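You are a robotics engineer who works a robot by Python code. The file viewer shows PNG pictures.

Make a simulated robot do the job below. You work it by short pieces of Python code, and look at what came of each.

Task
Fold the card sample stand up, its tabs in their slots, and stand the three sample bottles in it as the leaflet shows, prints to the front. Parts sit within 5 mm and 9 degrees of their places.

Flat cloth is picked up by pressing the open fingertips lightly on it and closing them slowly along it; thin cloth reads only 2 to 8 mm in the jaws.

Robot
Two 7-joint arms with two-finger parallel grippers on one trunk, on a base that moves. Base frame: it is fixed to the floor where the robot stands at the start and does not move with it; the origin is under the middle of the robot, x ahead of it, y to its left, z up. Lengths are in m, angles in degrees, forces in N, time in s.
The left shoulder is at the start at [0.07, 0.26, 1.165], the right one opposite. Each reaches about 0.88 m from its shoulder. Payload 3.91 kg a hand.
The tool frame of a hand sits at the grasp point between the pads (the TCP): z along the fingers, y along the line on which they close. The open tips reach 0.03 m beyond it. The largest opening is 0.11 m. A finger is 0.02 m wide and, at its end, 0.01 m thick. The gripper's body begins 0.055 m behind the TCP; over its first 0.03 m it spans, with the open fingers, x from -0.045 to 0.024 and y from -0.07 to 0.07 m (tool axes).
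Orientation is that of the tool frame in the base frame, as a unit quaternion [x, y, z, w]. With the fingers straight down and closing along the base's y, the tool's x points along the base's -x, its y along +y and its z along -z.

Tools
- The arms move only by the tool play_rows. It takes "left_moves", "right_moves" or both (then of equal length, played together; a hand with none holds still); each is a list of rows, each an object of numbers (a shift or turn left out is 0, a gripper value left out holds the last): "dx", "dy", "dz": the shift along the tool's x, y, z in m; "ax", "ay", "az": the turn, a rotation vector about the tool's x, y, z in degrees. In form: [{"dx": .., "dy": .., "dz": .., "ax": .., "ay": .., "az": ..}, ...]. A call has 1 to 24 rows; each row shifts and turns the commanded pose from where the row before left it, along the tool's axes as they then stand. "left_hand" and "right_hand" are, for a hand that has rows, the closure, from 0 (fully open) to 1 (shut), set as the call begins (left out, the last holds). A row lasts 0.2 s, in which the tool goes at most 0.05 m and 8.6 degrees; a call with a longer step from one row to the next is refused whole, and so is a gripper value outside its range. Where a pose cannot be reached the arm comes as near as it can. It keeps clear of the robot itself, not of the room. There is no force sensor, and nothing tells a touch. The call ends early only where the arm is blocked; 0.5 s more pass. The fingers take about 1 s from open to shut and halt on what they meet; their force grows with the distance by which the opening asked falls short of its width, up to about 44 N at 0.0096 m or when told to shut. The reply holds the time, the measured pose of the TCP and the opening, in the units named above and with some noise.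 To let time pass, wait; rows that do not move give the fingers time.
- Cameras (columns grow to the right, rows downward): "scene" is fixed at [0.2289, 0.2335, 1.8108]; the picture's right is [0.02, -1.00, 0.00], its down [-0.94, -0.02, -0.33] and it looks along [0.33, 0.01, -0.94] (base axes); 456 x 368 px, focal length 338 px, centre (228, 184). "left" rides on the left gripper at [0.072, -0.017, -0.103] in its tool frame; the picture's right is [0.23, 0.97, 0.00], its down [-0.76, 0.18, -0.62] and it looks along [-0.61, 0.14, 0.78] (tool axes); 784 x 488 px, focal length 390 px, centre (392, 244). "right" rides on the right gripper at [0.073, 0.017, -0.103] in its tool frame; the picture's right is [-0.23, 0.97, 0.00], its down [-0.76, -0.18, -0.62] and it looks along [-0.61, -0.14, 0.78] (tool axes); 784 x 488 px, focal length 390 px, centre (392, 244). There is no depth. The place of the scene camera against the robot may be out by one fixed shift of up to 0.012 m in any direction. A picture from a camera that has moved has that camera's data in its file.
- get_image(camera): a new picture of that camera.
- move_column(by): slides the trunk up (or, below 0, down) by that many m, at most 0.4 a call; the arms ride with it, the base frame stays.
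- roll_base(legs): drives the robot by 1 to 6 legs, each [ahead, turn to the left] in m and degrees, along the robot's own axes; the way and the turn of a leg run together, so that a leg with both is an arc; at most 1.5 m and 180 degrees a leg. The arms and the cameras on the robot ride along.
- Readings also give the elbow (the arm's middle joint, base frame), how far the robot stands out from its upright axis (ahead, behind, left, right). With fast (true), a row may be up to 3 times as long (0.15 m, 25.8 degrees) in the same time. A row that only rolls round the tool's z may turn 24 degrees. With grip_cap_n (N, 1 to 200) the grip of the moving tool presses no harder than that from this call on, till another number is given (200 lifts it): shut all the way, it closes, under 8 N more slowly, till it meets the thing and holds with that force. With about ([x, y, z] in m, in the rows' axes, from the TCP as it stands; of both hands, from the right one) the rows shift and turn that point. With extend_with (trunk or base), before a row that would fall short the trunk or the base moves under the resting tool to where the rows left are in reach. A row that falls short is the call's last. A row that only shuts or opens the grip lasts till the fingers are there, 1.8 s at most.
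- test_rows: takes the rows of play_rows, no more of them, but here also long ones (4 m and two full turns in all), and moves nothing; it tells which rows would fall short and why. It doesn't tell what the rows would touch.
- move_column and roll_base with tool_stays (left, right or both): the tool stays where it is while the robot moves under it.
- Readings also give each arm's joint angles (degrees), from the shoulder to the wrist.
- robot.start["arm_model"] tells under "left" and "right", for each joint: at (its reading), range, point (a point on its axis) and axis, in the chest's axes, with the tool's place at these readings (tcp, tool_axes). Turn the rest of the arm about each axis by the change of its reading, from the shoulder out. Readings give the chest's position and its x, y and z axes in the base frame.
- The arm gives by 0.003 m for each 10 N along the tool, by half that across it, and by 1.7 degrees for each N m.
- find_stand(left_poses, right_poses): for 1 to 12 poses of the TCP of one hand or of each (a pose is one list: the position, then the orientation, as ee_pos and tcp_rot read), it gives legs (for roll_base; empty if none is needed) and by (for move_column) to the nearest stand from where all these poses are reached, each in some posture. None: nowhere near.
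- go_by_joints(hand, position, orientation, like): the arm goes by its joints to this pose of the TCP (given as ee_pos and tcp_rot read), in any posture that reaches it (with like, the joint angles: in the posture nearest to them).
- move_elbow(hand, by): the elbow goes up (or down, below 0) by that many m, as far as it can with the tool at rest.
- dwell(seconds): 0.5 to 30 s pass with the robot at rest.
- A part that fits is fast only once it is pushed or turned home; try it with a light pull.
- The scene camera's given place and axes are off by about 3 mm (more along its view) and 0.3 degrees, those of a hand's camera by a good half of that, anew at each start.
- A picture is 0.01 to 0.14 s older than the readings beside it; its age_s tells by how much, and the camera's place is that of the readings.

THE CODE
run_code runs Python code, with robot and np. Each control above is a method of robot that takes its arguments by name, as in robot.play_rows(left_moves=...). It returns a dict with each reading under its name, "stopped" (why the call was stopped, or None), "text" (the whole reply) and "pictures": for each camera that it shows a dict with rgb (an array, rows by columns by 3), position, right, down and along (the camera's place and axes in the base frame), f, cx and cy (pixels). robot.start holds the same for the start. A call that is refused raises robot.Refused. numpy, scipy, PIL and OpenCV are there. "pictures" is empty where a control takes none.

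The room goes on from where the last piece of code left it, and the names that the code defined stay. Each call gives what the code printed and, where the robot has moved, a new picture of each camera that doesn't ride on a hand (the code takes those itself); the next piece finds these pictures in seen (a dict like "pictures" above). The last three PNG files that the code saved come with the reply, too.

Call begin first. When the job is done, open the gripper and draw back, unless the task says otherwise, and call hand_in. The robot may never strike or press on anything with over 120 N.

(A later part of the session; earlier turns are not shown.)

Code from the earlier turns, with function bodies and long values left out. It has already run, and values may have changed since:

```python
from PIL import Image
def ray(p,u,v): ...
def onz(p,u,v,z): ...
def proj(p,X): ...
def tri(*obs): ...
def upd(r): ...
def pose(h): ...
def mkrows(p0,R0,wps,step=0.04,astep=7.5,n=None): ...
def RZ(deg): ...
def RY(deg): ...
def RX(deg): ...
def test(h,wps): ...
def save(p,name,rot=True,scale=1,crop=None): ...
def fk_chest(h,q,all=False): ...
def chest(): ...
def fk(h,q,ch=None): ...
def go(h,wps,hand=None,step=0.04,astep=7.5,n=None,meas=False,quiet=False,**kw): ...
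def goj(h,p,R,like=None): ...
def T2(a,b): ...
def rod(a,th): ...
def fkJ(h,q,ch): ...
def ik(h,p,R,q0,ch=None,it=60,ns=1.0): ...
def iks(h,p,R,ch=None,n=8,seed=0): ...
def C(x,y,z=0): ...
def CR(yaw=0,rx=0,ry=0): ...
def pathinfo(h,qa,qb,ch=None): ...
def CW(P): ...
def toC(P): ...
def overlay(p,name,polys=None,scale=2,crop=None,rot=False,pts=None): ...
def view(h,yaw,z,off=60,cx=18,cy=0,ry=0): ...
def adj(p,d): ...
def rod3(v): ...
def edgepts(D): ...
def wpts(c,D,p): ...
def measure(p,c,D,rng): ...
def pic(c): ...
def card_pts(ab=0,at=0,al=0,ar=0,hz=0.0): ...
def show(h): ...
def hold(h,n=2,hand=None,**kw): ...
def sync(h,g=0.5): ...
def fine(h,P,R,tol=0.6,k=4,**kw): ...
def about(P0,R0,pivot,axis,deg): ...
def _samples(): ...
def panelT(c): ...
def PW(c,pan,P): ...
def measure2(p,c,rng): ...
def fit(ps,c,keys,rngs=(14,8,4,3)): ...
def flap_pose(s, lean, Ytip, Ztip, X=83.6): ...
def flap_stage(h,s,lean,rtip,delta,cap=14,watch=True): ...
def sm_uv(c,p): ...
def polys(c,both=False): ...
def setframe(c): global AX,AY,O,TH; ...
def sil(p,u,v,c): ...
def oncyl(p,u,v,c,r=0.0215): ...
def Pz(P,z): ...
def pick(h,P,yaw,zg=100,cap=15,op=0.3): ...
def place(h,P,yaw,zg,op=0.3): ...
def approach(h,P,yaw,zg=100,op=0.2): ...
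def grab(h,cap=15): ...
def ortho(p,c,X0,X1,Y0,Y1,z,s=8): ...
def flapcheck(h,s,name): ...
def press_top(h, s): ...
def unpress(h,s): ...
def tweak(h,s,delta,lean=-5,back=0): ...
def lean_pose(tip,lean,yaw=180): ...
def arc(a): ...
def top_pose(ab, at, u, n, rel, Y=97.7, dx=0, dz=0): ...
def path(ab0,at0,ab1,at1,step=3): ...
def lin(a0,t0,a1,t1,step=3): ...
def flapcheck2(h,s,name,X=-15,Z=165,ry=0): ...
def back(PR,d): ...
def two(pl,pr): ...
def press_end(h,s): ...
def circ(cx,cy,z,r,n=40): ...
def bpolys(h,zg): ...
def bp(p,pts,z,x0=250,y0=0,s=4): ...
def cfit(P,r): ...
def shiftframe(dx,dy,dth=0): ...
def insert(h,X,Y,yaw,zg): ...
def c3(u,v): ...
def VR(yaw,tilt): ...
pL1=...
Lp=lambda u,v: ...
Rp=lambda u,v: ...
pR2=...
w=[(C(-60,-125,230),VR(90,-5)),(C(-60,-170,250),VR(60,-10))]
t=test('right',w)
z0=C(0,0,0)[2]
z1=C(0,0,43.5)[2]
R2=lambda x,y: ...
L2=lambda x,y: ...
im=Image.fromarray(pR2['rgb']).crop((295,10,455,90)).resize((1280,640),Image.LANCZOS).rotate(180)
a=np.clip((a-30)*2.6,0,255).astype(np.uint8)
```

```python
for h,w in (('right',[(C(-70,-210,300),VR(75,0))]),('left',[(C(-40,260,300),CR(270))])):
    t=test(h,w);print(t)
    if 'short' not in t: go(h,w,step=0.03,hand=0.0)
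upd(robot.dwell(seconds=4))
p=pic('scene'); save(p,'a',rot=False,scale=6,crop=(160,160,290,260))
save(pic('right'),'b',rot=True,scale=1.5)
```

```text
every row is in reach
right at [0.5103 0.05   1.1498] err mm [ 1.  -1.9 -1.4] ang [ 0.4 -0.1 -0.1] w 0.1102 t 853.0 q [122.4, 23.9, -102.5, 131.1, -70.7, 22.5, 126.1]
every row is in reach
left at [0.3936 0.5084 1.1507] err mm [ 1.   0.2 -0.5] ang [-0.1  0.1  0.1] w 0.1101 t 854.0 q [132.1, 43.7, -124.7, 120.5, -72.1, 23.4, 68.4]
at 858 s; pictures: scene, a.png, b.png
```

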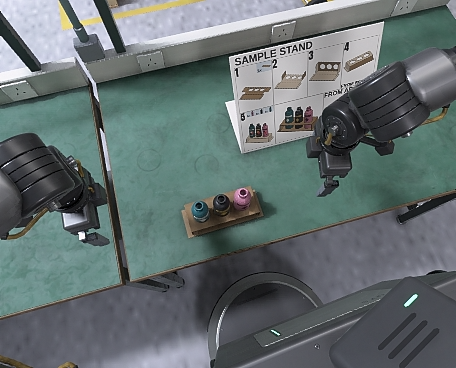

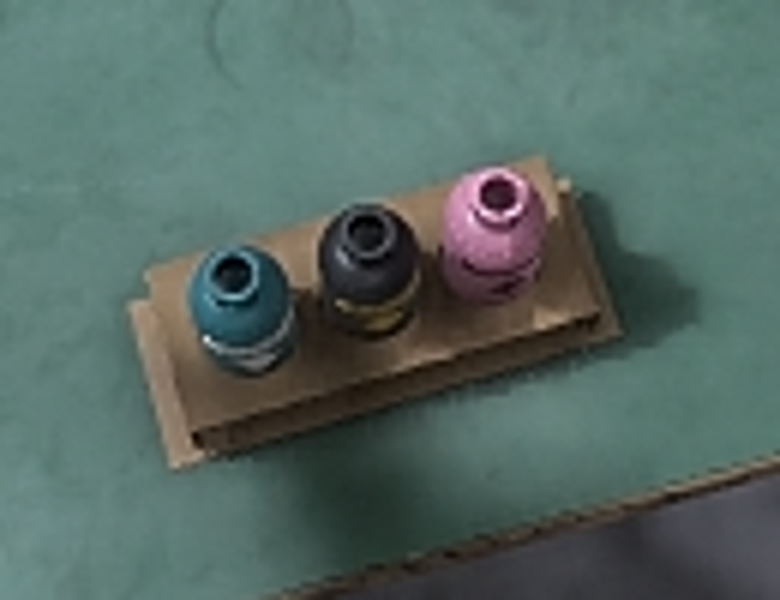

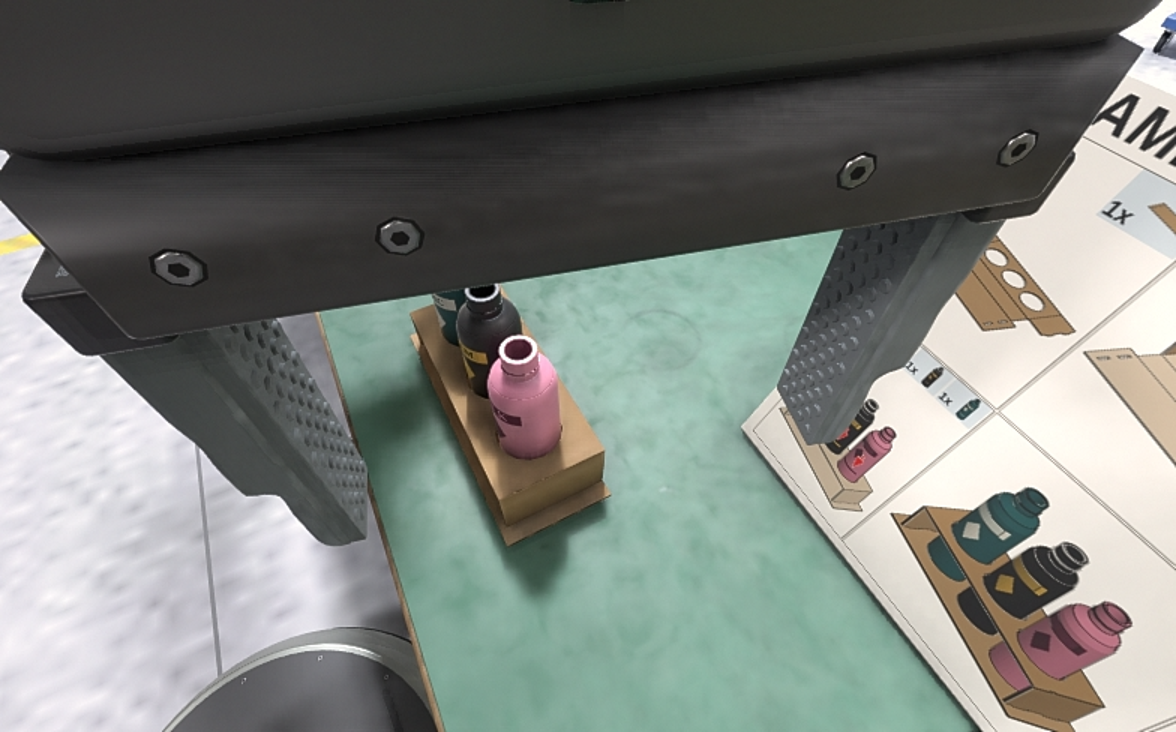

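Request:
hand_in()

```text
Handed in.
```

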